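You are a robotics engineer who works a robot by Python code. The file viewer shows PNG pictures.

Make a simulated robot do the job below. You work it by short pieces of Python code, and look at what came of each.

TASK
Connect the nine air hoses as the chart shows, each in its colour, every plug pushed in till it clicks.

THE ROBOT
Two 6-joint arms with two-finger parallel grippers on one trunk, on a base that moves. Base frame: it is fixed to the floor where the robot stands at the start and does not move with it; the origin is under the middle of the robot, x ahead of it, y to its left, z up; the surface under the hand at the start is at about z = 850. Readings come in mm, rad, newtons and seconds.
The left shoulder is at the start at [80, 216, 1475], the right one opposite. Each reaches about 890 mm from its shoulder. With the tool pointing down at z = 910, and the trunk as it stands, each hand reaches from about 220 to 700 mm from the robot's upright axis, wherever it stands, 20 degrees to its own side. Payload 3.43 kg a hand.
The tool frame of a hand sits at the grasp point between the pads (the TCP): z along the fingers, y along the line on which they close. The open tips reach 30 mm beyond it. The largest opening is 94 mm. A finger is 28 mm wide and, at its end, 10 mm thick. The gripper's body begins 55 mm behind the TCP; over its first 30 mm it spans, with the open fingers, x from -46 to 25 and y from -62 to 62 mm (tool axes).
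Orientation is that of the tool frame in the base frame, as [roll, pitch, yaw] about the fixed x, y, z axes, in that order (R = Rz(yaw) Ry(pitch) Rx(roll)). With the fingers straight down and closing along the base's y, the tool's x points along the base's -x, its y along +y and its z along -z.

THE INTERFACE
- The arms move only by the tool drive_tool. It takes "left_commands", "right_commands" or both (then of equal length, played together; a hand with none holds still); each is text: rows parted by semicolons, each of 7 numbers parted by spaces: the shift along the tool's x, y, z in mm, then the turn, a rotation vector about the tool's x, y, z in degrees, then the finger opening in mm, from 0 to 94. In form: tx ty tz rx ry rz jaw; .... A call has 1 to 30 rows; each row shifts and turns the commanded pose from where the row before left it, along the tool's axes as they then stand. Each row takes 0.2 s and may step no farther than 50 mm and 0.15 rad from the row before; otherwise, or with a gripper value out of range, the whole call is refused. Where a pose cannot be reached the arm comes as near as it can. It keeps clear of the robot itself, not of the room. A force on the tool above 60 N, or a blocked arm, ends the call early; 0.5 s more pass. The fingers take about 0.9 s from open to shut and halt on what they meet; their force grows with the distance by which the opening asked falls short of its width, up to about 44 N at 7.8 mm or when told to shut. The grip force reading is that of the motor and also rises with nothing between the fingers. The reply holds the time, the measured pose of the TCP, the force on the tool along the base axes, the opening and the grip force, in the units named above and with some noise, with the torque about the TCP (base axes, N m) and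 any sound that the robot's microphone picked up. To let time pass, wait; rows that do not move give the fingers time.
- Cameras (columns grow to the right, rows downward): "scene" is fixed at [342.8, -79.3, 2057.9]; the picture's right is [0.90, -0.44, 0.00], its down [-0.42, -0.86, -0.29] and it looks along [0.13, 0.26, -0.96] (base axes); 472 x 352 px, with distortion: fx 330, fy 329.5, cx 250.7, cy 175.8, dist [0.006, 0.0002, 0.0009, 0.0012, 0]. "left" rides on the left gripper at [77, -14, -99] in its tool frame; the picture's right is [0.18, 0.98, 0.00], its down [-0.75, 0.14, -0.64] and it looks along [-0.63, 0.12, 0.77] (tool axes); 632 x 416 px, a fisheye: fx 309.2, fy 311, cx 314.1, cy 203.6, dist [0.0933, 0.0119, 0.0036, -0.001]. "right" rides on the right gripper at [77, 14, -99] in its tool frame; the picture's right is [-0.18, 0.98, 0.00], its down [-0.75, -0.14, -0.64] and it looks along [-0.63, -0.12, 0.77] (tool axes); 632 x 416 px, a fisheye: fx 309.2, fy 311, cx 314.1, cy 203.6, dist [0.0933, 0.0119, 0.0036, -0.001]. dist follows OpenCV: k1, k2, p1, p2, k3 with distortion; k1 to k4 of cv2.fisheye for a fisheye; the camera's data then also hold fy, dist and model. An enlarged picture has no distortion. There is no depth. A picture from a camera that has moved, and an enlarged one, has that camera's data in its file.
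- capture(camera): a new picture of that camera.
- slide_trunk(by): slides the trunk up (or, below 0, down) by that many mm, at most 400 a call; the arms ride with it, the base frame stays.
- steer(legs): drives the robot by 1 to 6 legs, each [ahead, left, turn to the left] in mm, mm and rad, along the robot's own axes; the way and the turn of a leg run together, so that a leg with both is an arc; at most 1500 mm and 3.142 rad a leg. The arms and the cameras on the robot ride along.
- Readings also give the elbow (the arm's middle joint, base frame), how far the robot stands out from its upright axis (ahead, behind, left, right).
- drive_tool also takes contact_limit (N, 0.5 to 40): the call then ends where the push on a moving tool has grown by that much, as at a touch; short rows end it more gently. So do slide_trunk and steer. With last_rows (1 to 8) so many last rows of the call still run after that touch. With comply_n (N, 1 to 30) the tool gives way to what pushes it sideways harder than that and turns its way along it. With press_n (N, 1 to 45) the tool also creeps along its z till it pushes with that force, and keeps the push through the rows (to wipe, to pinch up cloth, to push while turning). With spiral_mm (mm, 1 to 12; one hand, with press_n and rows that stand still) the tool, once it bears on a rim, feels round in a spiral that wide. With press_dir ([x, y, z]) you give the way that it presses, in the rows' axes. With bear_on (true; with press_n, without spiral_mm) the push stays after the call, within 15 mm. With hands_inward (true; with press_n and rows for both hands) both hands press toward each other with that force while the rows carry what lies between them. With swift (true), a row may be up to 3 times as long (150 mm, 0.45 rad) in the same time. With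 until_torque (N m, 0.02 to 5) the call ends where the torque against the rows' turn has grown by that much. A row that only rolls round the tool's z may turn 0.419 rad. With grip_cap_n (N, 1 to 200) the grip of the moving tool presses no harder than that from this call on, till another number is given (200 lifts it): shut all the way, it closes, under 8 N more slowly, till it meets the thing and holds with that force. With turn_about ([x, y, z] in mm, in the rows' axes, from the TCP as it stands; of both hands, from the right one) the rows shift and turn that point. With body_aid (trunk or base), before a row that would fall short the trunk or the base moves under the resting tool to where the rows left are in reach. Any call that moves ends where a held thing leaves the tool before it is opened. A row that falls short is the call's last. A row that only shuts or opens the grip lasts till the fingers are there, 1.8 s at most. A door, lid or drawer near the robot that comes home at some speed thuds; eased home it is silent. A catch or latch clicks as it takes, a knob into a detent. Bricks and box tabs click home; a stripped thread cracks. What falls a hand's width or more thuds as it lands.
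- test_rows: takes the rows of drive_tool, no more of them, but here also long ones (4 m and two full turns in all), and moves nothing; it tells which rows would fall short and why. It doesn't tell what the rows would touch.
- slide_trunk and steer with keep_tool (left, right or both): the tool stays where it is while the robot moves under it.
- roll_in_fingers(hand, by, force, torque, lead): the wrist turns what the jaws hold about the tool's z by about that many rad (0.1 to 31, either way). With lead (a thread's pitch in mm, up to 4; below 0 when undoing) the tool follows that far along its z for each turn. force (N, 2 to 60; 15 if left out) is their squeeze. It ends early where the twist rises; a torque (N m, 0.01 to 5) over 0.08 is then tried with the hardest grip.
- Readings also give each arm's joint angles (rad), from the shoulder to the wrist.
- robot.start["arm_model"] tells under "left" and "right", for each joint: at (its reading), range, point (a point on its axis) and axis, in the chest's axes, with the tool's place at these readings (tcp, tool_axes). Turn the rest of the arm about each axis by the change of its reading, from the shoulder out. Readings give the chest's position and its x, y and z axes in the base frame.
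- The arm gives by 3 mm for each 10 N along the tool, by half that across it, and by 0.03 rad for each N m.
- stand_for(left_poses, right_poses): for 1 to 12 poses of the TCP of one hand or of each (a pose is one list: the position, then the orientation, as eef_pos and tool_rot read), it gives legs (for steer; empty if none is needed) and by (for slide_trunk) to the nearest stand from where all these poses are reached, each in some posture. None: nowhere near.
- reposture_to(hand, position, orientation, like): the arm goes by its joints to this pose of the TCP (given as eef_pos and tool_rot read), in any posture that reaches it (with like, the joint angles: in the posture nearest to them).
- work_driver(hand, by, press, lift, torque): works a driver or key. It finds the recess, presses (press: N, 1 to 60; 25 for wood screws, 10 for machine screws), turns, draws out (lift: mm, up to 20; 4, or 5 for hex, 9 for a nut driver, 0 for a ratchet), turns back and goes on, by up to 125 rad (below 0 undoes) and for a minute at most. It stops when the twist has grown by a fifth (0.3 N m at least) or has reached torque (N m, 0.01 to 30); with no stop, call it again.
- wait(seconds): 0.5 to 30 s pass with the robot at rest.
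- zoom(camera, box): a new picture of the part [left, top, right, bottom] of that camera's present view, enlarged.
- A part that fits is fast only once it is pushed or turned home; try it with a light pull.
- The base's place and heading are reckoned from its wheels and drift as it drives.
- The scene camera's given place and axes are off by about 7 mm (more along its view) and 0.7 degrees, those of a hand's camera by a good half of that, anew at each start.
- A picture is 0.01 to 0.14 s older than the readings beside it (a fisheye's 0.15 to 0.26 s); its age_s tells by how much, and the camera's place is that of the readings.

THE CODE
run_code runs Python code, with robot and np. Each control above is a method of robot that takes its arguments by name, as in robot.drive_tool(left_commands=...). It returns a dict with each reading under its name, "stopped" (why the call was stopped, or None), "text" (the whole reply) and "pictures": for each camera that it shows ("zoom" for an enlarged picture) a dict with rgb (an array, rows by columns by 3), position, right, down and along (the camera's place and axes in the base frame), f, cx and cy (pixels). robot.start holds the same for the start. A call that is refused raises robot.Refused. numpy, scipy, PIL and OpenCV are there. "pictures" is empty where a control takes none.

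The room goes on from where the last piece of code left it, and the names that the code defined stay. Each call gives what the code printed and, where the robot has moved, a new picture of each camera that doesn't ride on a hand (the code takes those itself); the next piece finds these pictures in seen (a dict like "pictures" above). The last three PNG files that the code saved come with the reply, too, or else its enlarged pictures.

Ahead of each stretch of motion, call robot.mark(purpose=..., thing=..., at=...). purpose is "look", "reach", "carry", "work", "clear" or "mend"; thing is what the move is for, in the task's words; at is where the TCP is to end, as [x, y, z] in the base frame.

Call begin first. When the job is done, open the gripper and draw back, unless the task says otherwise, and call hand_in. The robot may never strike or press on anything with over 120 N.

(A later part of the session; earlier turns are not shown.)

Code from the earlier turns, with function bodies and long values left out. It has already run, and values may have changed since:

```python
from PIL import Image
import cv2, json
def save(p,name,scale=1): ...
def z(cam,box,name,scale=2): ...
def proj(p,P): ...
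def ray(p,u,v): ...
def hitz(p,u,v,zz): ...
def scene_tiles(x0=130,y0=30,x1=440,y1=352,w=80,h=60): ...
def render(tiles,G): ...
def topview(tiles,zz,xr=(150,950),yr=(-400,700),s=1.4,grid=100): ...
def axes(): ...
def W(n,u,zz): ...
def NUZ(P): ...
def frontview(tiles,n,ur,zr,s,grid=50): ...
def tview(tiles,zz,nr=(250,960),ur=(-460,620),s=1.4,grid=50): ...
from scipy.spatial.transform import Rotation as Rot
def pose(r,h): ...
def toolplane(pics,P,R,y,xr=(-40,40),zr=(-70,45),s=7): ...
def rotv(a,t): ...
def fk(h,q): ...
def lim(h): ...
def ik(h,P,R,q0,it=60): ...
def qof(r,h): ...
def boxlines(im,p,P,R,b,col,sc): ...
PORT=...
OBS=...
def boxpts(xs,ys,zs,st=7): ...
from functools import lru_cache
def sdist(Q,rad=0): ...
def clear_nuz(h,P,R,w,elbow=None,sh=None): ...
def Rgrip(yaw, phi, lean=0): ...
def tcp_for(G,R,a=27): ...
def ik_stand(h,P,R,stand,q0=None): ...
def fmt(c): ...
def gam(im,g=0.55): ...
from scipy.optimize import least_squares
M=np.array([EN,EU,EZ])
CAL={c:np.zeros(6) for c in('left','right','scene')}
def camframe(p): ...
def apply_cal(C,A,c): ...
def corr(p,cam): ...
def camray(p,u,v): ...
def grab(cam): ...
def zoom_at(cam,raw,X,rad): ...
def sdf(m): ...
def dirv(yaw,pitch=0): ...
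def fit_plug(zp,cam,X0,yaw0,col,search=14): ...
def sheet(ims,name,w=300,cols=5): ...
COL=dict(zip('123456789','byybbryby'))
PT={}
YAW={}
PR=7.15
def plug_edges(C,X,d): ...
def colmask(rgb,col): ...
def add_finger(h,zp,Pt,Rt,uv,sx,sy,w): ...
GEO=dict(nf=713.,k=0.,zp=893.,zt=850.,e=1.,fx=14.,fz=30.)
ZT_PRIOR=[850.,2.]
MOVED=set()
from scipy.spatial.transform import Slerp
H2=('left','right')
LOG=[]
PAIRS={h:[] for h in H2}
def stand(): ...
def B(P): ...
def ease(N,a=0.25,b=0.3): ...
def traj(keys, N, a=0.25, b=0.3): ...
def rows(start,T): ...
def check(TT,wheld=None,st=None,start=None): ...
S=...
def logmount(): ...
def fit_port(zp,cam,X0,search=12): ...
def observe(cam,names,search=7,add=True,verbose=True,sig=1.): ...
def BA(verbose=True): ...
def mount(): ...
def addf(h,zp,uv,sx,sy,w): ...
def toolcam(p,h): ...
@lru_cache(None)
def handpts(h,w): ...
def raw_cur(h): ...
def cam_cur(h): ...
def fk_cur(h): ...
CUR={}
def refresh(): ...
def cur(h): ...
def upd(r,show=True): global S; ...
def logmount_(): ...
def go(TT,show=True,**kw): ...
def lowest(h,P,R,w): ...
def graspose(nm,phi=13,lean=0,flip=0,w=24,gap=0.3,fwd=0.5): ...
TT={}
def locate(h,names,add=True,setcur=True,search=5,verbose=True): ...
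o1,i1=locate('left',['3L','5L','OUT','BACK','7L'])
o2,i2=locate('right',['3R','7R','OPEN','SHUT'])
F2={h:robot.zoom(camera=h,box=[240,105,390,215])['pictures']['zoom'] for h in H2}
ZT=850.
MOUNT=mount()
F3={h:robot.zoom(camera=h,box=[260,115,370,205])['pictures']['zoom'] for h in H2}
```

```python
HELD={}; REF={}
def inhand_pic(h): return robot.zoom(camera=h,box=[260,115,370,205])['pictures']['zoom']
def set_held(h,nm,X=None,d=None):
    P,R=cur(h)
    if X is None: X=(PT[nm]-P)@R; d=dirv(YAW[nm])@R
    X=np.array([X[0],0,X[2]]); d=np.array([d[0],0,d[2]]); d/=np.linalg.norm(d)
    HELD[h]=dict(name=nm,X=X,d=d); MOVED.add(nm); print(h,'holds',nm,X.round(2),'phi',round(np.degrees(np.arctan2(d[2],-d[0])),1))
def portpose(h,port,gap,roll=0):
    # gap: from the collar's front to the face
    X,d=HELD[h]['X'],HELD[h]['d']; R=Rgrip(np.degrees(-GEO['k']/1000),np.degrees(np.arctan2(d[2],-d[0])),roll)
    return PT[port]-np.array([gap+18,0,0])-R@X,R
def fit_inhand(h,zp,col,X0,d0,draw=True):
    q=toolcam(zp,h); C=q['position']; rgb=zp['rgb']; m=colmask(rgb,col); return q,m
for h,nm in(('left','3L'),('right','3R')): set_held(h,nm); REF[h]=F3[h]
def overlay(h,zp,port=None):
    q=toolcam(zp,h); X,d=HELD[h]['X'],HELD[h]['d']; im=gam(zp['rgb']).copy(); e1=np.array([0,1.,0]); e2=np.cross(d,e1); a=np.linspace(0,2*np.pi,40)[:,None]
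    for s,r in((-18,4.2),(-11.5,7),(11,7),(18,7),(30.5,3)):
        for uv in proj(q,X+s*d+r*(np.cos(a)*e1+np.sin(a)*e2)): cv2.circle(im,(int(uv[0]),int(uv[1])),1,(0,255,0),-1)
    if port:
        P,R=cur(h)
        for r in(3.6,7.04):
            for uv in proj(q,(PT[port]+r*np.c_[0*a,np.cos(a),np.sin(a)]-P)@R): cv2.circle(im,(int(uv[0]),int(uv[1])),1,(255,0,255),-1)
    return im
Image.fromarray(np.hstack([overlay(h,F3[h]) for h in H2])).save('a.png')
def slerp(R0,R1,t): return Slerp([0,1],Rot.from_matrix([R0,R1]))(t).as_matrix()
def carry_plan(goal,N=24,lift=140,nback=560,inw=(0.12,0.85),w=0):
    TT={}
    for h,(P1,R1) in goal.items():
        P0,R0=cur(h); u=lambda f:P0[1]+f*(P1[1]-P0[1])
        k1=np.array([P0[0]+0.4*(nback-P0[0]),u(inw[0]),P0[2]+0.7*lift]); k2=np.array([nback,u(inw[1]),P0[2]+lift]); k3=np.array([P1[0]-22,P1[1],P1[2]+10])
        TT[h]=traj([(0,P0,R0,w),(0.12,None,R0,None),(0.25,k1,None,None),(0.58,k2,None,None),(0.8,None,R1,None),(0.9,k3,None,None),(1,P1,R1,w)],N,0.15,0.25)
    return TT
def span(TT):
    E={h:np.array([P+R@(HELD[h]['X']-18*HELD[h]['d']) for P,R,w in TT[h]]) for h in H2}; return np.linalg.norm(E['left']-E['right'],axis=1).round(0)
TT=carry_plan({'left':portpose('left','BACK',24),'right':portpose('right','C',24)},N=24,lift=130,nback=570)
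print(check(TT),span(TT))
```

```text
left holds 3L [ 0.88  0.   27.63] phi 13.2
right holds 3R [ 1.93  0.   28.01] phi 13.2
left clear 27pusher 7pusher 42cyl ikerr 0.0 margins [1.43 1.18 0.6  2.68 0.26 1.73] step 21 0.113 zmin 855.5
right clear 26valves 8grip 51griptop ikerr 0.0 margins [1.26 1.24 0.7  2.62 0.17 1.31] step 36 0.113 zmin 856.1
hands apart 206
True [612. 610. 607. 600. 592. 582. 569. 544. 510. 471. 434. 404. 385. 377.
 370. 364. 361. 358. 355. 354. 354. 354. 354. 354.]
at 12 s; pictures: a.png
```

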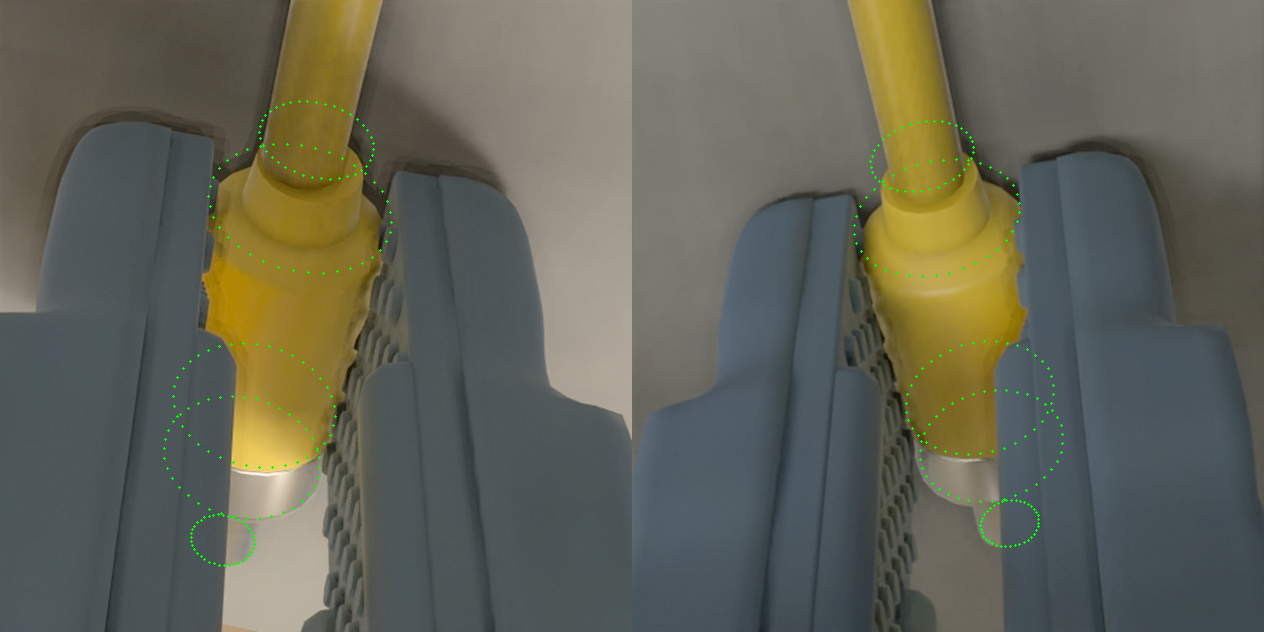

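```python
RINGS=((-16.5,4.1),(-12.5,4.7),(-10.3,7),(11.1,7),(18,7),(30.3,3))
def draw_plug(im,q,X,d,col=(0,255,0),sc=1):
    e1=np.cross(d,[0.3,0.5,1.]); e1/=np.linalg.norm(e1); e2=np.cross(d,e1); a=np.linspace(0,2*np.pi,36)[:,None]
    for s,r in RINGS:
        for uv in proj(q,X+s*d+r*(np.cos(a)*e1+np.sin(a)*e2))*sc+(sc-1)/2: cv2.circle(im,(int(round(uv[0])),int(round(uv[1]))),1,col,-1)
    return im
def overlay(h,zp,port=None):
    q=toolcam(zp,h); im=draw_plug(gam(zp['rgb']).copy(),q,HELD[h]['X'],HELD[h]['d']); a=np.linspace(0,2*np.pi,40)[:,None]
    if port:
        P,R=cur(h)
        for r in(3.6,7.04):
            for uv in proj(q,(PT[port]+r*np.c_[0*a,np.cos(a),np.sin(a)]-P)@R): cv2.circle(im,(int(uv[0]),int(uv[1])),1,(255,0,255),-1)
    return im
ims=[]
for h,nm in(('left','5L'),('right','7R')):
    zp=zoom_at(h,grab(h),PT[nm]+5*dirv(YAW[nm]),27); X,yw,e,_=fit_plug(zp,h,PT[nm],YAW[nm],COL[nm[0]],4)
    ims.append(draw_plug(gam(zp['rgb']).copy(),corr(zp,h),X,dirv(yw)))
Image.fromarray(np.hstack(ims)).save('a.png')
Image.fromarray(np.vstack([np.hstack([overlay(h,F[h]) for h in H2]) for F in(F2,F3)])).save('b.png')
```

```text
at 12 s; pictures: a.png, b.png
```

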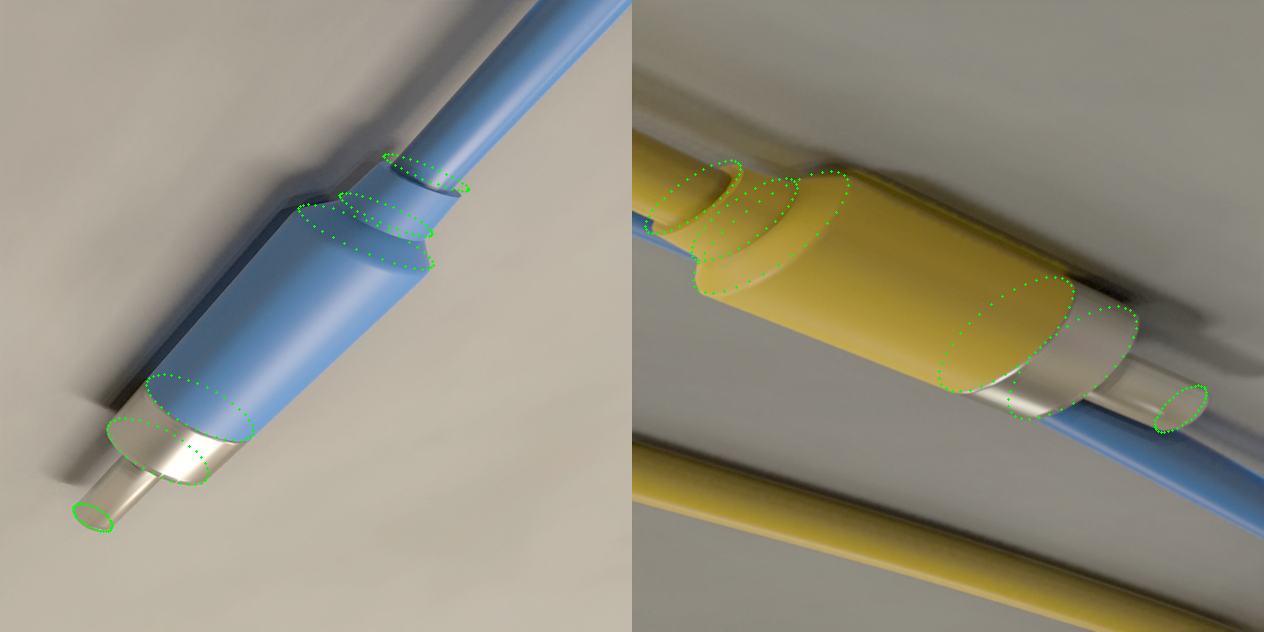

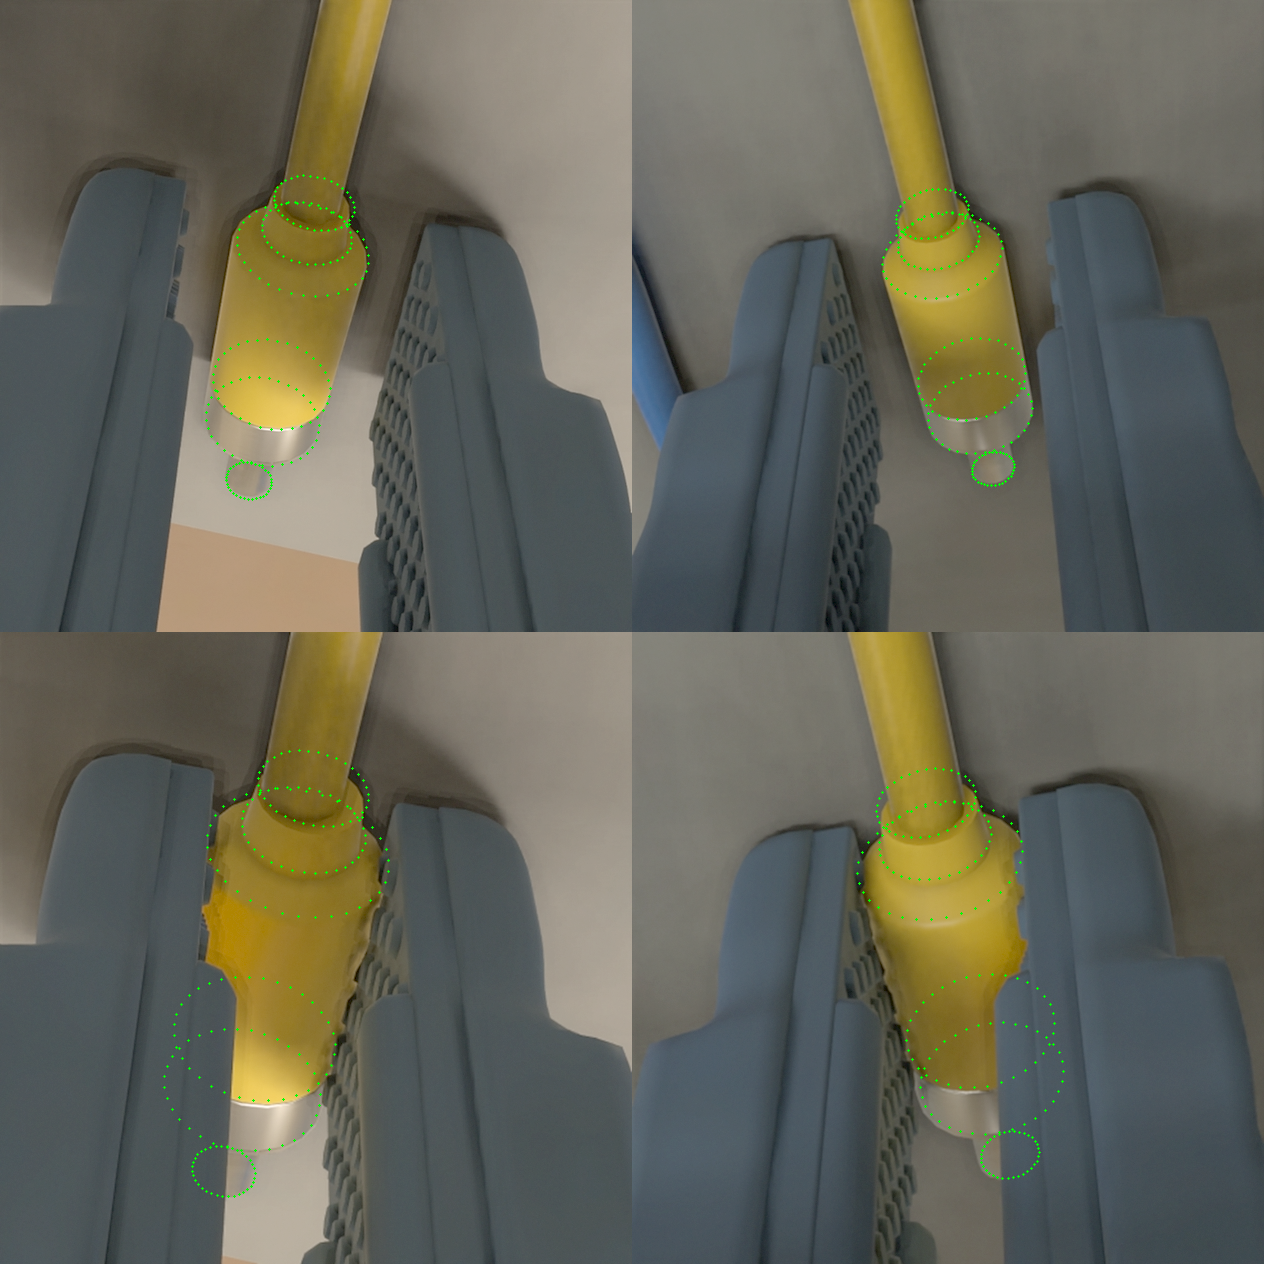

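```python
RINGS=((-16,4.0),(-12.1,4.6),(-10,7),(11.1,7),(18,7),(30,3))
robot.mark(purpose='carry',thing='yellow hose to PUSHER BACK and VALVES C',at=B(TT['left'][-1][0]))
go(TT)
o1,i1=locate('left',['OUT','HOLD','FREE','5L'])
o2,i2=locate('right',['P','A','B','D','E','F','G'])
def both_inhand(ports,name='a.png',box=[255,115,375,235]):
    ims=[]
    for h in H2:
        if h in ports: ims.append(overlay(h,robot.zoom(camera=h,box=box)['pictures']['zoom'],ports[h]))
    Image.fromarray(np.hstack(ims)).save(name)
both_inhand({'left':'BACK','right':'C'})
def sview(name='c.png',zz=856):
    T=scene_tiles(130,30,440,352); T=[corr(p,'scene') for p in T]
    for p in T:
        for k in('position','right','down','along'): p[k]=M.T@p[k]
    Image.fromarray(tview(T,zz,(250,900))).save(name)
sview()
Image.fromarray(np.hstack([grab(h)['rgb'] for h in H2])).save('b.png')
```

```text
t 16.7 stopped: None
  left tcp [658.1 453.8 923. ] F [-0.6  0.7  0.1] w 12.7 g 44.0 raw-cam [-0.5  1.2  0.7] fk [-0.8  1.1  1.4]
  right tcp [660.5 102.3 922.5] F [-0.4 -0.6  0.8] w 12.9 g 44.0 raw-cam [ 0.4 -1.3  1.1] fk [0.5 0.4 2.2]
   err left [ 0.1 -0.8  0.7] [-0.05  0.09 -0.1 ]
   err right [ 1.   1.4 -0.5] [ 0.22 -0.09 -0.32]
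left OUT [705.4 509.7 895.2] d [ 0.  -0.8 -0. ] r 7.08 e 0.86 
left HOLD [705.6 382.  895.1] d [ 0.  -0.6 -0.1] r 7.05 e 1.0 
left FREE [705.6 342.2 895. ] d [ 0.  -0.6 -0.2] r 7.04 e 1.0 
left vision [658.3 453.9 922.7] minus readings [ 0.3  0.1 -0.3]
right P [705.8 202.4 893.5] d [ 0.   2.5 -1.7] r 7.07 e 1.0 
right A [705.9 169.3 893.5] d [ 0.   2.4 -1.7] r 7.11 e 1.0 
right B [705.9 136.2 893.6] d [ 0.   2.4 -1.6] r 7.05 e 0.88 
right D [706.   68.  895.2] d [0. 0. 0.] r 0.00 e 0 BAD
right E [706.1  37.2 893.8] d [ 0.   2.2 -1.4] r 7.05 e 1.0 
right F [706.1   4.3 893.8] d [ 0.   2.2 -1.4] r 7.05 e 1.0 
right G [706.2 -28.6 893.9] d [ 0.   2.4 -1.3] r 7.04 e 1.0 
right vision [660.6 100.6 923.2] minus readings [ 0.2 -1.7  0.7]
at 17 s; pictures: scene, a.png, c.png, b.png
```

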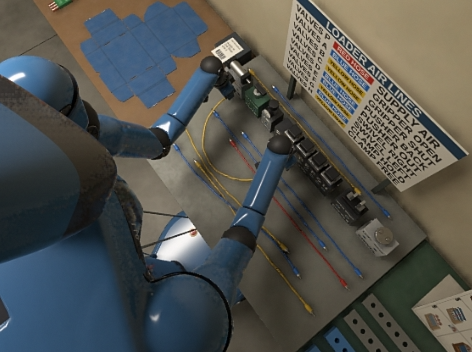

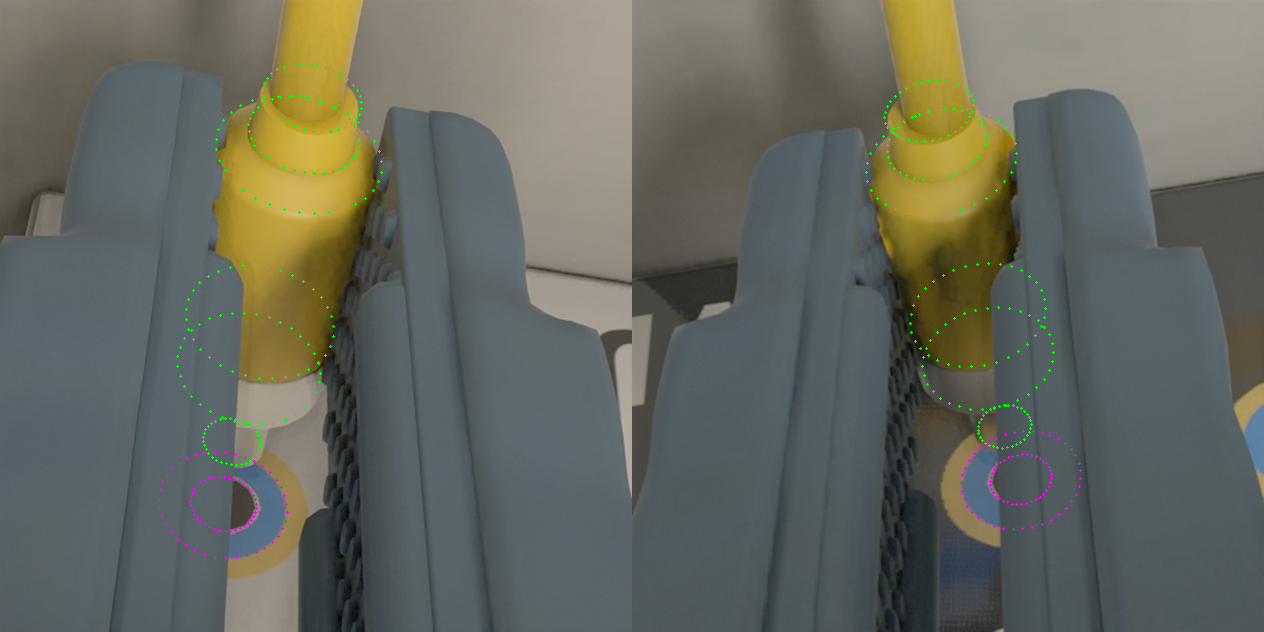

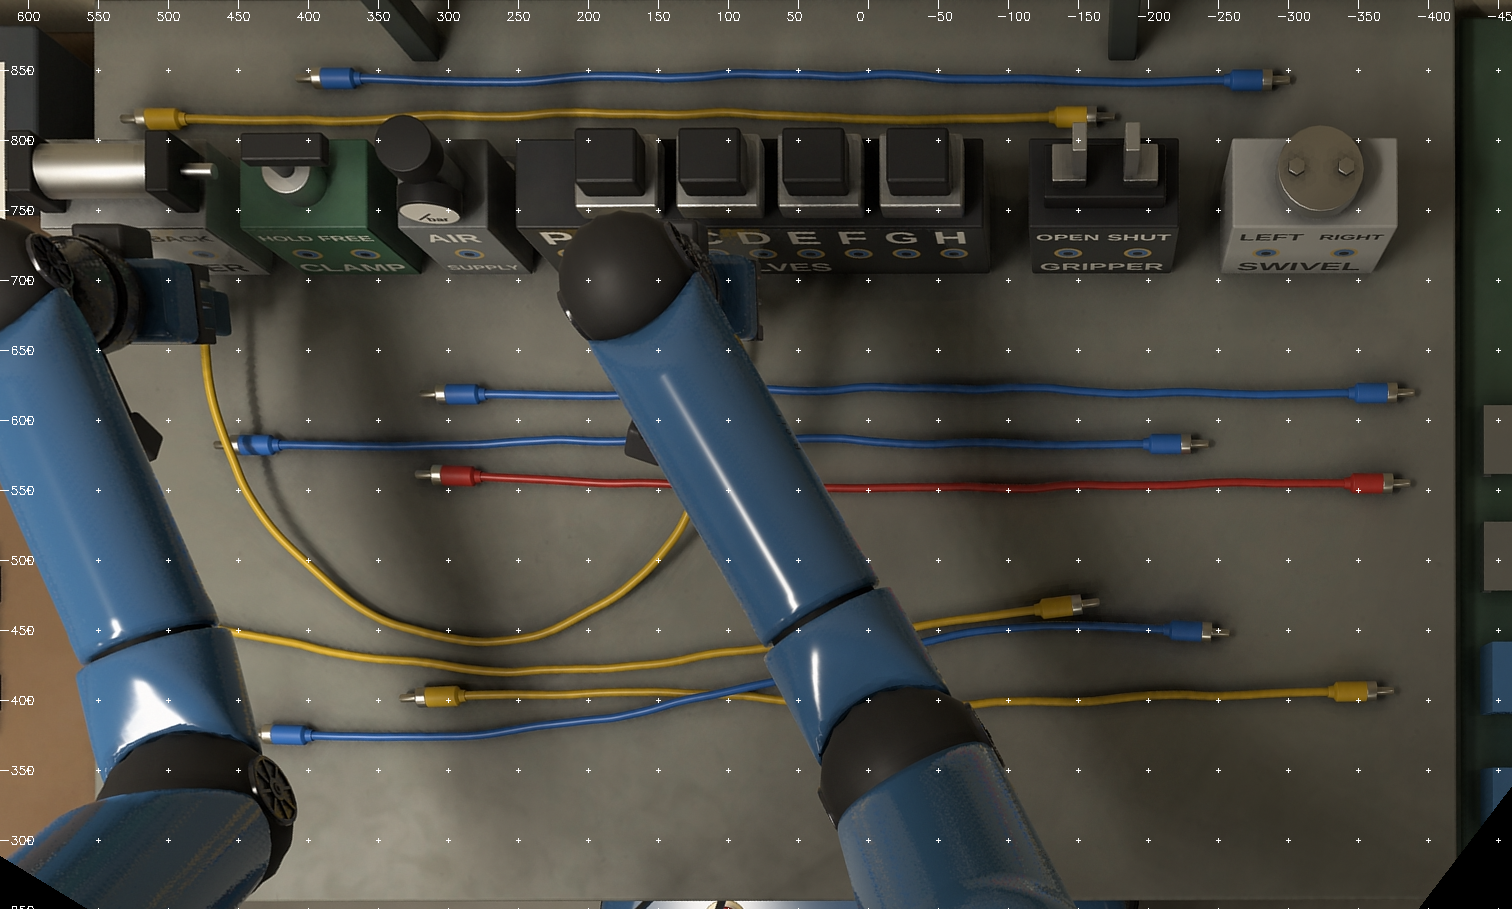

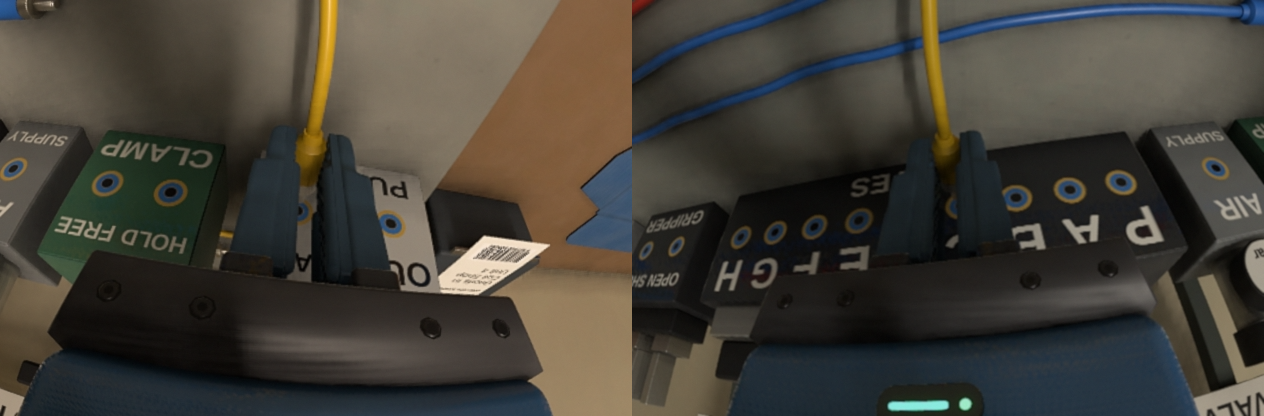

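```python
def align(d,t):
    ax=np.cross(d,t); s=np.linalg.norm(ax); return np.eye(3) if s<1e-9 else rotv(ax,np.arctan2(s,d@t))
def portpose(h,port,gap,roll=0):
    X,d=HELD[h]['X'],HELD[h]['d']; R=Rgrip(0,np.degrees(np.arctan2(d[2],-d[0])),roll); t=dirv(-GEO['k']/1000); R=align(R@d,t)@R
    return PT[port]-(gap+18)*t-R@X,R
def bend(h,ytip,yrear):
    X,d=HELD[h]['X'].copy(),HELD[h]['d'].copy(); k=(ytip-yrear)/47; X[1]=yrear+16*k; d[1]=0; d/=np.linalg.norm(d); d[1]=k; HELD[h].update(X=X,d=d/np.linalg.norm(d))
def state(h,port):
    P,R=cur(h); X=P+R@HELD[h]['X']; d=R@HELD[h]['d']; tip=X+31*d-PT[port]
    print(h,port,'gap %.1f'%(PT[port][0]-X[0]-18),'tip off u %.1f z %.1f'%(tip[1],tip[2]),'ang',np.degrees(d[1:]).round(1))
bend('left',0.8,-0.3); bend('right',-1.2,0.2)
BA()
o1,i1=locate('left',['OUT','HOLD','FREE'],add=False,verbose=False)
o2,i2=locate('right',['P','A','B','E','F','G'],add=False,verbose=False)
PO={'left':'BACK','right':'C'}
for h in H2: state(h,PO[h])
both_inhand(PO)
def insert_plan(PO,gaps):
    return {h:[(*portpose(h,PO[h],g),0) for g in gaps] for h in PO}
robot.mark(purpose='work',thing='push the yellow plugs into PUSHER BACK and VALVES C',at=B(portpose('left','BACK',0)[0]))
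TT=insert_plan(PO,[21,17,14,11,8,5,2,0]); check(TT)
go(TT,contact_limit=6)
o1,i1=locate('left',['OUT','HOLD','FREE'],add=False)
o2,i2=locate('right',['P','A','B','E','F','G'],add=False)
for h in H2: state(h,PO[h])
both_inhand(PO,'b.png')
```

```text
left [ 2.61 -1.52  7.61] [-0.02  0.11 -0.02] sd [0.38 0.52 0.43]
right [-1.09 -0.85 -6.44] [-0.09 -0.12 -0.24] sd [0.4  0.65 0.46]
scene [-8.92 -0.87  2.38] [-0.18  0.13  0.01] sd [6.96 6.14 2.45]
{'nf': '705.75+-0.34', 'k': '-1.56+-0.92', 'zp': '895.33+-0.41', 'zt': '849.94+-0.28', 'e': '0.92+-0.14', 'fx': '14.12+-0.13', 'fz': '29.66+-0.44', 'rb': '7.04+-0.02'}
res mean 0.07 [('left', '3L', 0.29), ('right', '7R', 0.29), ('left', '7L', 0.25), ('right', '3R', 0.21)]
view offs [(9, [0.0, 0.1, -0.1], [-0.02, -0.0, 0.03]), (10, [-0.4, -0.1, -0.2], [-0.0, -0.02, -0.02]), (11, [0.6, 0.1, -0.0], [0.0, 0.03, 0.0]), (12, [0.1, -0.3, 0.2], [0.02, 0.02, 0.03]), (13, [0.4, 0.1, 0.1], [-0.0, 0.02, -0.0]), (14, [-1.0, 1.1, -0.1], [-0.05, -0.06, 0.02])]
left BACK gap 23.4 tip off u 0.1 z 0.2 ang [ 1.3 -0.1]
right C gap 22.4 tip off u -1.4 z -0.1 ang [-2.   0.1]
left clear 3pusher 10pusher 54cyl ikerr 0.0 margins [1.49 1.39 1.15 2.77 0.57 2.6 ] step 4 0.021 zmin 890.0
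right clear 2valves 8valves 51sol2 ikerr 0.0 margins [1.34 1.5  1.13 2.75 0.6  2.51] step 4 0.036 zmin 890.6
hands apart 247
t 18.7 stopped: stopped in row 7 (left hand): the force on the tool changed by as much as was asked; the commanded pose now lies on the row's line, as far along as the tool got
  left tcp [672.9 456.2 922. ] F [-1.3  0.3 -0.5] w 12.7 g 43.7 raw-cam [ 0.5  0.6 -0.4] fk [ 0.4  0.1 -0.1]
  right tcp [674.7 100.9 922.9] F [-2.9 -1.4  0.4] w 12.9 g 44.1 raw-cam [ 0.1 -0.5  0.4] fk [-1.1 -0.  -1.6]
  > stopped in row 7 (left hand): the force on the tool changed by as much as was asked; the commanded pose now lies on the row's line, as far along as the tool got
   err left [-8.8  1.8 -0.4] [-0.01  0.3  -0.03]
   err right [-8.5 -0.9 -0.2] [-0.09  0.27 -0.17]
left OUT [705.1 512.4 893.5] d [ 0.   2.3 -1.8] r 7.21 e 1.0 
left HOLD [705.3 382.8 893.7] d [ 0.   0.1 -1.6] r 7.14 e 1.0 
left FREE [705.3 342.4 893.8] d [ 0.  -0.5 -1.6] r 7.14 e 1.0 
left vision [674.4 455.  922.3] minus readings [ 1.5 -1.2  0.3]
right P [705.6 200.3 895.4] d [ 0.  -0.2  0.1] r 7.04 e 1.0 
right A [705.6 167.3 895.4] d [ 0.  -0.2  0. ] r 7.08 e 1.0 
right B [705.7 134.4 895.3] d [ 0.  -0.2  0. ] r 7.04 e 1.0 
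right E [705.8  35.3 895.2] d [ 0.  -0.5 -0.1] r 7.07 e 1.0 
right F [705.9   2.2 895.2] d [ 0.  -0.6 -0.2] r 7.07 e 1.0 
right G [705.9 -30.9 895.1] d [ 0.  -0.7 -0.2] r 7.08 e 1.0 
right vision [675.  101.4 922.5] minus readings [ 0.2  0.5 -0.4]
left BACK gap 7.4 tip off u 0.6 z -0.3 ang [ 0.1 -0.3]
right C gap 8.4 tip off u -0.5 z -0.8 ang [-0.1 -0.3]
at 19 s; pictures: scene, a.png, b.png
```

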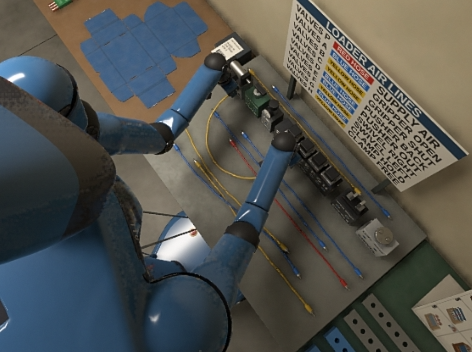

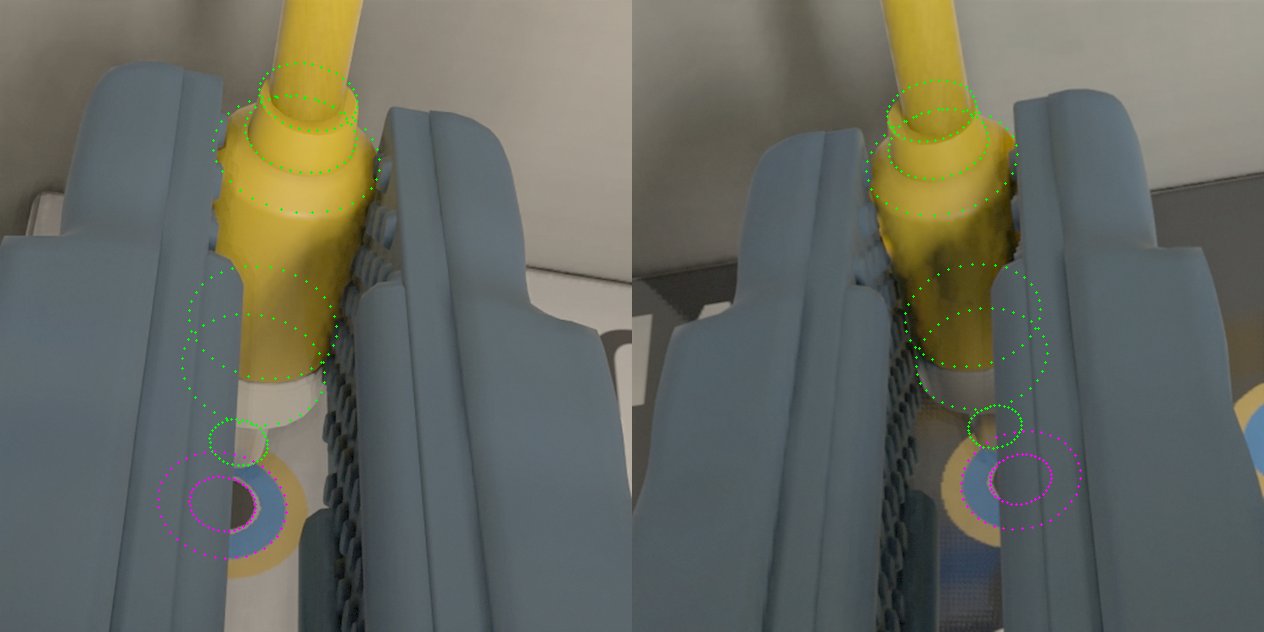

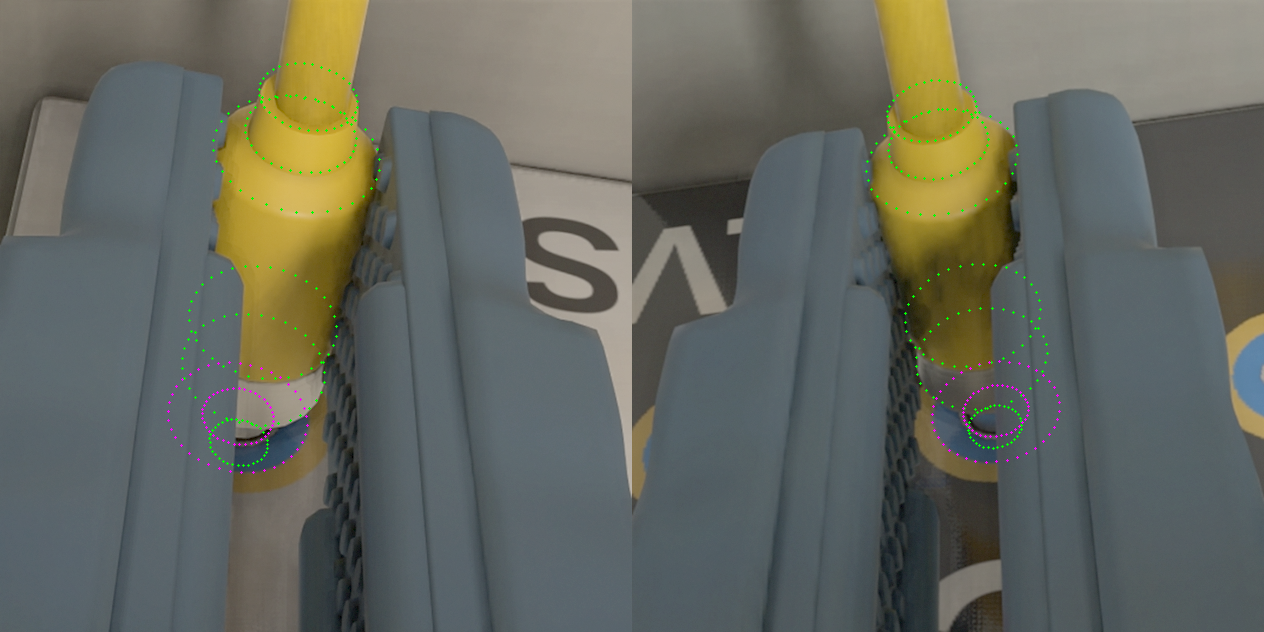

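```python
def push_rows(h,steps,w=0):
    P,R=cur(h); t=dirv(-GEO['k']/1000); return [(P+s*t,R,w) for s in np.cumsum(steps)]
def gapof(h,port):
    P,R=cur(h); return PT[port][0]-(P+R@HELD[h]['X'])[0]-18
TT={h:push_rows(h,[(gapof(h,PO[h])+2)/5]*5+[0,0]) for h in H2}
r=go(TT,contact_limit=28)
print(r['text'])
o1,i1=locate('left',['OUT','HOLD','FREE'],add=False,verbose=False)
o2,i2=locate('right',['P','A','B','E','F','G'],add=False,verbose=False)
for h in H2: state(h,PO[h])
both_inhand(PO,'b.png')
```

```text
t 20.2 stopped: None
  left tcp [675.5 455.4 922.8] F [-11.5   2.1   0.7] w 12.7 g 43.9 raw-cam [ 0.8 -0.1  0.6] fk [ 0.9 -0.3  0.2]
  right tcp [677.2 101.5 922.2] F [-11.2  -1.8  -0.7] w 12.9 g 44.4 raw-cam [ 0.8 -1.3 -0.8] fk [ 0.9 -0.6  0.4]
  > left_mean force: [-10.29, 0.21, 0.76]
  > right_mean force: [-10.05, -3.93, -1.13]
   err left [-8.3  0.4  0.5] [0.04 0.65 0.16]
   err right [-8.2  0.1 -0.3] [-0.21  0.18  0.4 ]
clock: 20.2
left_eef_pos: [574.0, 579.0, 923.4]
left_tool_rot: [3.14, 0.213, -2.965]
left_ft_force: [-11.7, -0.2, 0.7]
left_mean force: [-10.29, 0.21, 0.76]
left_wrist_torque: [0.02, 0.28, 0.06]
left_gripper_width: 12.7
left_grip_force: 43.9
left_joint angles: [0.363, 0.304, 0.0, 1.326, 0.079, -1.433, -0.382]
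left_elbow: [262.1, 405.4, 1138.7]
right_eef_pos: [645.2, 231.1, 921.4]
right_tool_rot: [-3.137, 0.221, -2.908]
right_ft_force: [-10.6, -4.0, -0.7]
right_mean force: [-10.05, -3.93, -1.13]
right_wrist_torque: [-0.12, 0.33, -0.04]
right_gripper_width: 12.9
right_grip_force: 44.4
right_joint angles: [-0.504, 0.41, 0.0, 1.164, -0.103, -1.379, 0.473]
right_elbow: [358.9, 19.7, 1157.4]
left joints allow a turn about the tool's z of: [2.618, -3.316]
right joints allow a turn about the tool's z of: [2.443, -3.491]
trunk travel left (down, up): [-806.0, 34.0]
robot x, y, heading: [104.3, 101.3, 0.191]
stands out: [589.0, 376.0, 430.0, 382.0]
chest position: [99.9, 99.8, 1474.4]
chest axes: [[0.9814, 0.1918, 0.0028], [-0.1918, 0.9814, 0.0], [-0.0027, -0.0005, 1.0]]
left BACK gap 5.5 tip off u 0.6 z -0.4 ang [ 0.3 -0.9]
right C gap 5.0 tip off u -0.4 z -0.8 ang [ 0.3 -0.4]
at 20 s; pictures: scene, b.png
```

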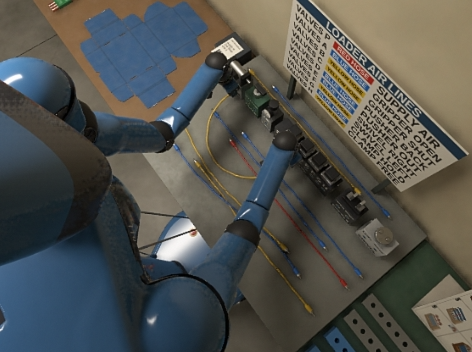

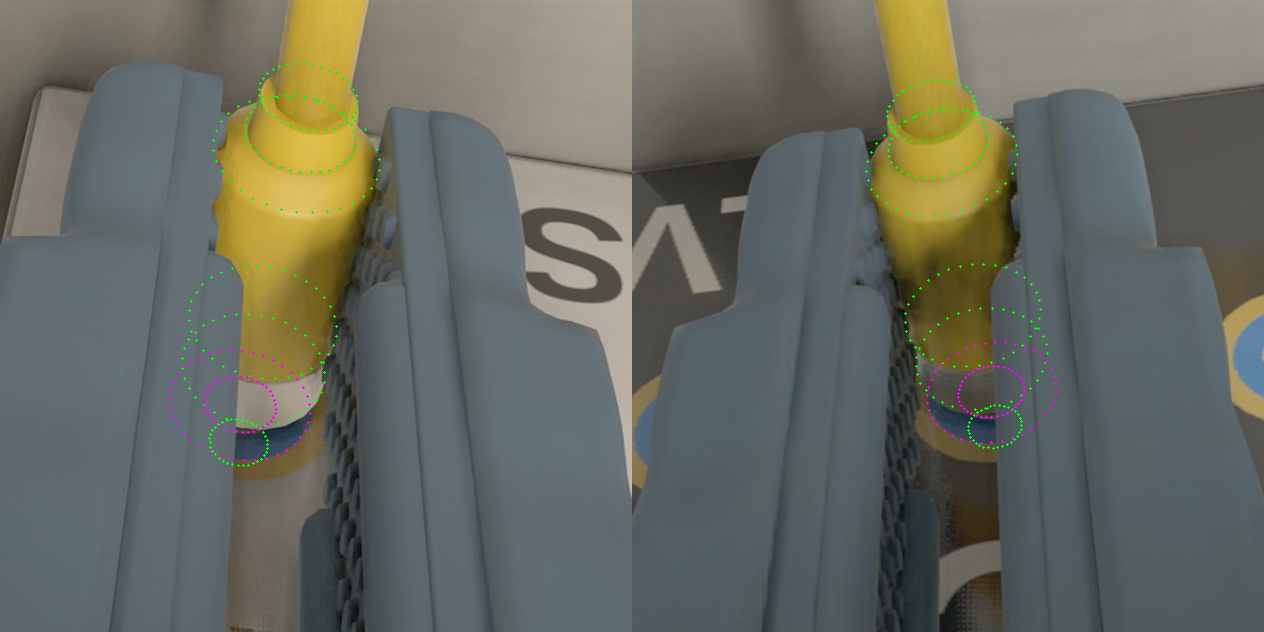

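```python
def loc2(PO,add=False,verbose=False):
    ims=[]
    for h in PO:
        u=PT[PO[h]][1]; names=[n for n in PORT if n not in FILLED and n not in PO.values() and 45<abs(PT[n][1]-u)<150]
        o,i=locate(h,names,add=add,verbose=verbose); ims+=i
        print(h,len(o),end=' '); state(h,PO[h])
    return ims
FILLED=set()
TT={h:push_rows(h,[2.6]*5+[0,0]) for h in H2}
r=go(TT,contact_limit=18)
loc2(PO); both_inhand(PO,'b.png')
```

```text
t 21.9 stopped: None
  left tcp [681.2 455.7 922.8] F [-19.6   2.2   0.2] w 12.7 g 44.1 raw-cam [ 1.5 -0.2  0. ] fk [-0.4  2.3  1.3]
  right tcp [683.3 100.6 923.9] F [-24.8  -1.8   2.2] w 12.9 g 44.3 raw-cam [ 0.5  0.5 -0.6] fk [0.2 2.3 0.4]
  > left_mean force: [-19.6, -2.37, -0.31]
  > right_mean force: [-23.7, -6.48, 2.25]
  > heard: snap, snap
   err left [-8.5  0.8  0.2] [-0.27  0.24 -0.28]
   err right [-8.  -0.8  1.3] [-0.16  0.75 -0.04]
left 3 left BACK gap 0.1 tip off u 0.5 z -0.5 ang [-0.1 -1.1]
right 5 right C gap -0.1 tip off u -0.5 z -0.8 ang [ 0.3 -1.2]
at 22 s; pictures: scene, b.png
```

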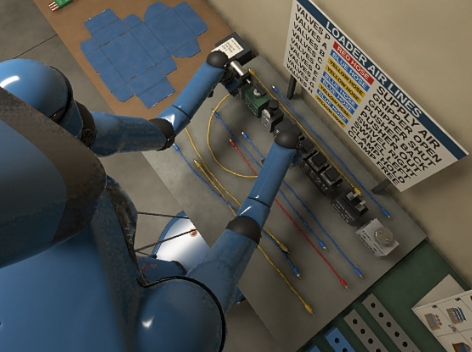

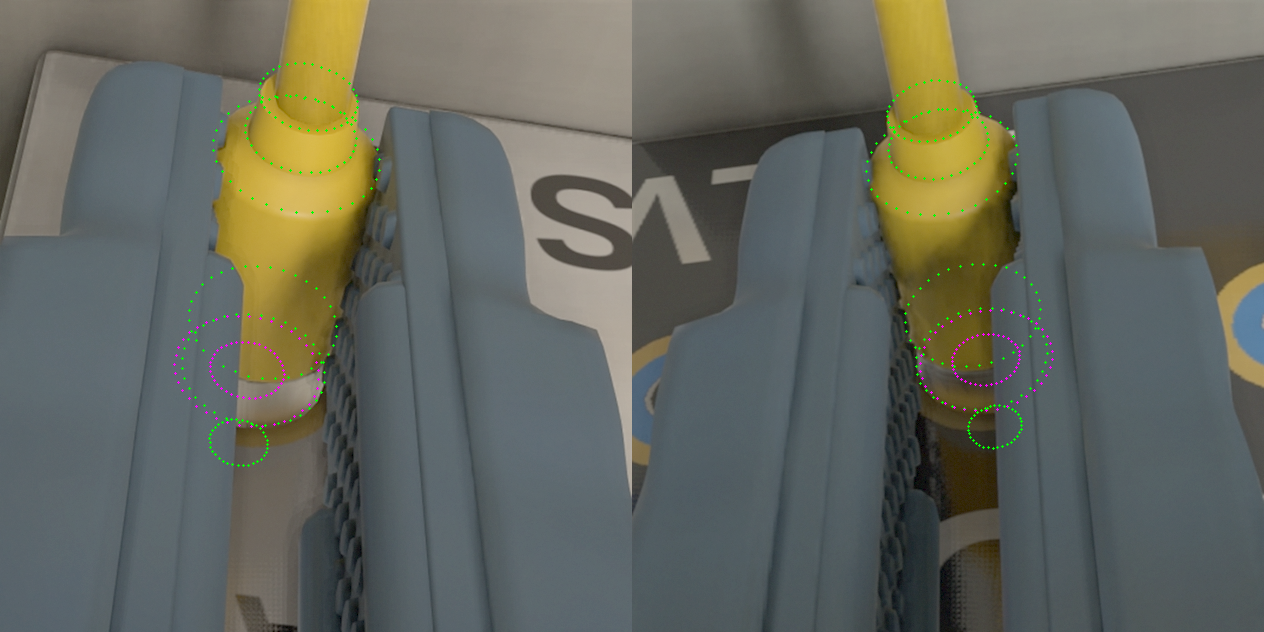

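```python
robot.mark(purpose='work',thing='light pull to check the yellow plugs',at=B(cur('left')[0]))
TT={h:push_rows(h,[-5,-6,-5,-3,0,0]) for h in H2}
r=go(TT)
loc2(PO); both_inhand(PO,'b.png')
```

```text
t 23.3 stopped: None
  left tcp [681.4 456.1 921.6] F [6.6 2.9 0.7] w 13.1 g 44.5 raw-cam [-1.2  0.7  0.3] fk [-0.5 -0.   1. ]
  right tcp [681.3 101.5 922.2] F [ 5.1 -2.   0.3] w 12.9 g 44.3 raw-cam [ 1.4 -0.5 -0.7] fk [ 1.2 -0.4 -0.2]
  > left_mean force: [3.86, 4.34, -0.41]
  > right_mean force: [3.51, -1.69, 0.44]
   err left [18.3  1.  -1. ] [ 0.49 -1.55  0.25]
   err right [16.4  0.2 -0.8] [ 0.3  -1.57 -0.17]
left 3 left BACK gap -0.2 tip off u 0.6 z -0.5 ang [0.2 0.5]
right 5 right C gap -0.0 tip off u -0.5 z -0.6 ang [0.1 0.4]
at 23 s; pictures: scene, b.png
```

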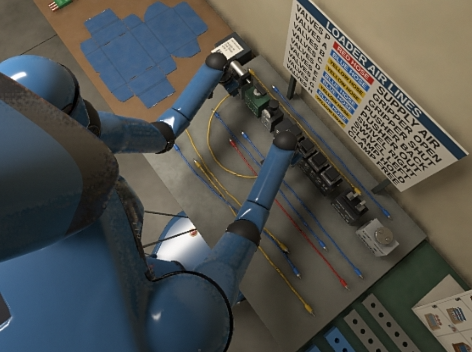

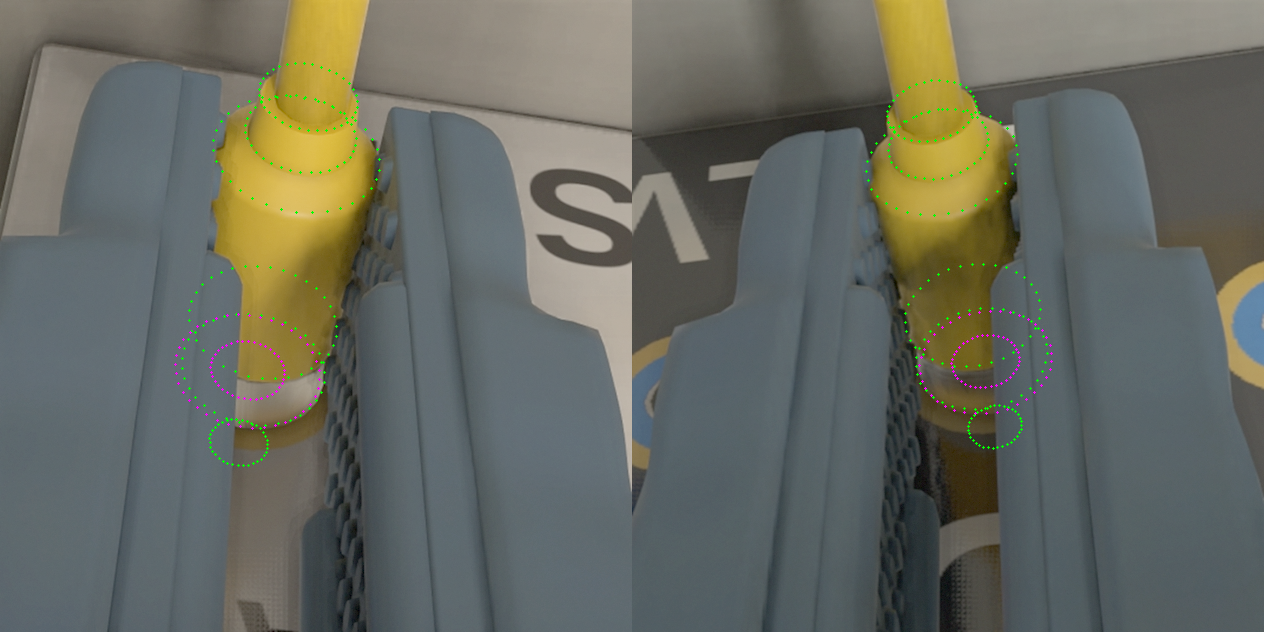

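```python
FILLED|={'BACK','C'}
def transfer_plan(goal,wopen=26,N=18,up=48,wrel=24,pre=42,hi=25,release=True):
    TT={}
    for h,(P,R) in goal.items():
        Pp=P-pre*R[:,2]; P0,R0=cur(h); k1=P0-up*R0[:,2]+np.array([-8,0,0]); mid=(k1+Pp)/2; mid[2]=max(k1[2],Pp[2])+hi*0.4; mid[0]=min(mid[0],640)
        k2=Pp-14*R[:,2]; k2[2]=max(k2[2],min(k1[2],Pp[2]+30))
        T=traj([(0,P0,R0,wrel),(0.1,None,R0,wrel),(0.16,k1,None,None),(0.5,mid,None,wopen),(0.85,k2,None,None),(0.9,None,R,None),(1,Pp,R,wopen)],N,0.12,0.25)
        TT[h]=([(P0,R0,wrel)] if release else [])+T
    return TT
def seeplugs(names,cam='scene',search=10,name='a.png'):
    ob,ims=observe(cam,names,search=search,add=False)
    for o in ob:
        if np.linalg.norm(o['X']-PT[o['name']])>1.5 or o['name'] in MOVED: MOVED.add(o['name']); PT[o['name']]=o['X']; YAW[o['name']]=o['yaw']
    if name: sheet(ims,name)
    return ob,ims
seeplugs(['4L','4R','5R','6L','6R','7R','8R','9L','9R'],name=None)
TT=transfer_plan({'left':graspose('4L'),'right':graspose('4R')},N=19)
assert check(TT)
robot.mark(purpose='clear',thing='let go of the yellow plugs',at=B(TT['left'][4][0]))
go({h:TT[h][:1] for h in H2},show=False)
robot.mark(purpose='reach',thing='both plugs of a blue hose (for VALVES D - PUSHER OUT)',at=B(graspose('4L')[0]))
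print(S['left_gripper_width'],S['right_gripper_width'],S['left_ft_force'],S['right_ft_force'])
TT=transfer_plan({'left':graspose('4L'),'right':graspose('4R')},N=19,release=False)
assert check(TT)
go(TT)
o1,i1=observe('left',['4L','6L','HOLD','FREE','AIR','P'],search=5)
o2,i2=observe('right',['4R','6R','LEFT','RIGHT'],search=5)
sheet(i1+i2,'a.png'); sview()
Image.fromarray(np.hstack([grab(h)['rgb'] for h in H2])).save('b.png')
```

```text
scene 4L [618.3 289.1 857.1] d [-0.  0.  0.] yaw 90.7 e 0.15 
scene 4R [ 619.1 -358.6  857.1] d [ 0. -0.  0.] yaw -90.0 e 0.09 
scene 5R [ 582.8 -211.6  857.1] d [-0.  -0.1  0. ] yaw -89.6 e 0.1 
scene 6L [560.  292.1 857.1] d [-0.4  0.1  0. ] yaw 88.1 e 0.13 
scene 6R [ 554.6 -355.5  857.1] d [0.  0.2 0. ] yaw -90.4 e 0.1 
scene 7R [ 466.1 -133.9  857.1] d [0.8 5.4 0. ] yaw -83.4 e 0.24 
scene 8R [ 449.2 -226.2  857.1] d [0. 0. 0.] yaw -93.8 e 0.12 
scene 9L [403.  303.8 857.1] d [0.1 0.1 0. ] yaw 92.7 e 0.23 
scene 9R [ 405.5 -343.7  857.1] d [-0.  0.  0.] yaw -89.4 e 0.17 
left clear 3pusher 10pusher 54cyl ikerr 0.0 margins [1.5  1.29 0.84 2.63 0.22 1.3 ] step 22 0.121 zmin 889.1
right clear 2valves 8valves 51sol2 ikerr 0.0 margins [1.33 1.3  0.85 2.65 0.29 1.81] step 52 0.121 zmin 889.7
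hands apart 226
Traceback (most recent call last):
  File "code30", line 19, in <module>
    assert check(TT)
           ~~~~~^^^^
AssertionError
at 23 s; pictures: 440_zoom.png, 441_zoom.png, 442_zoom.png
```

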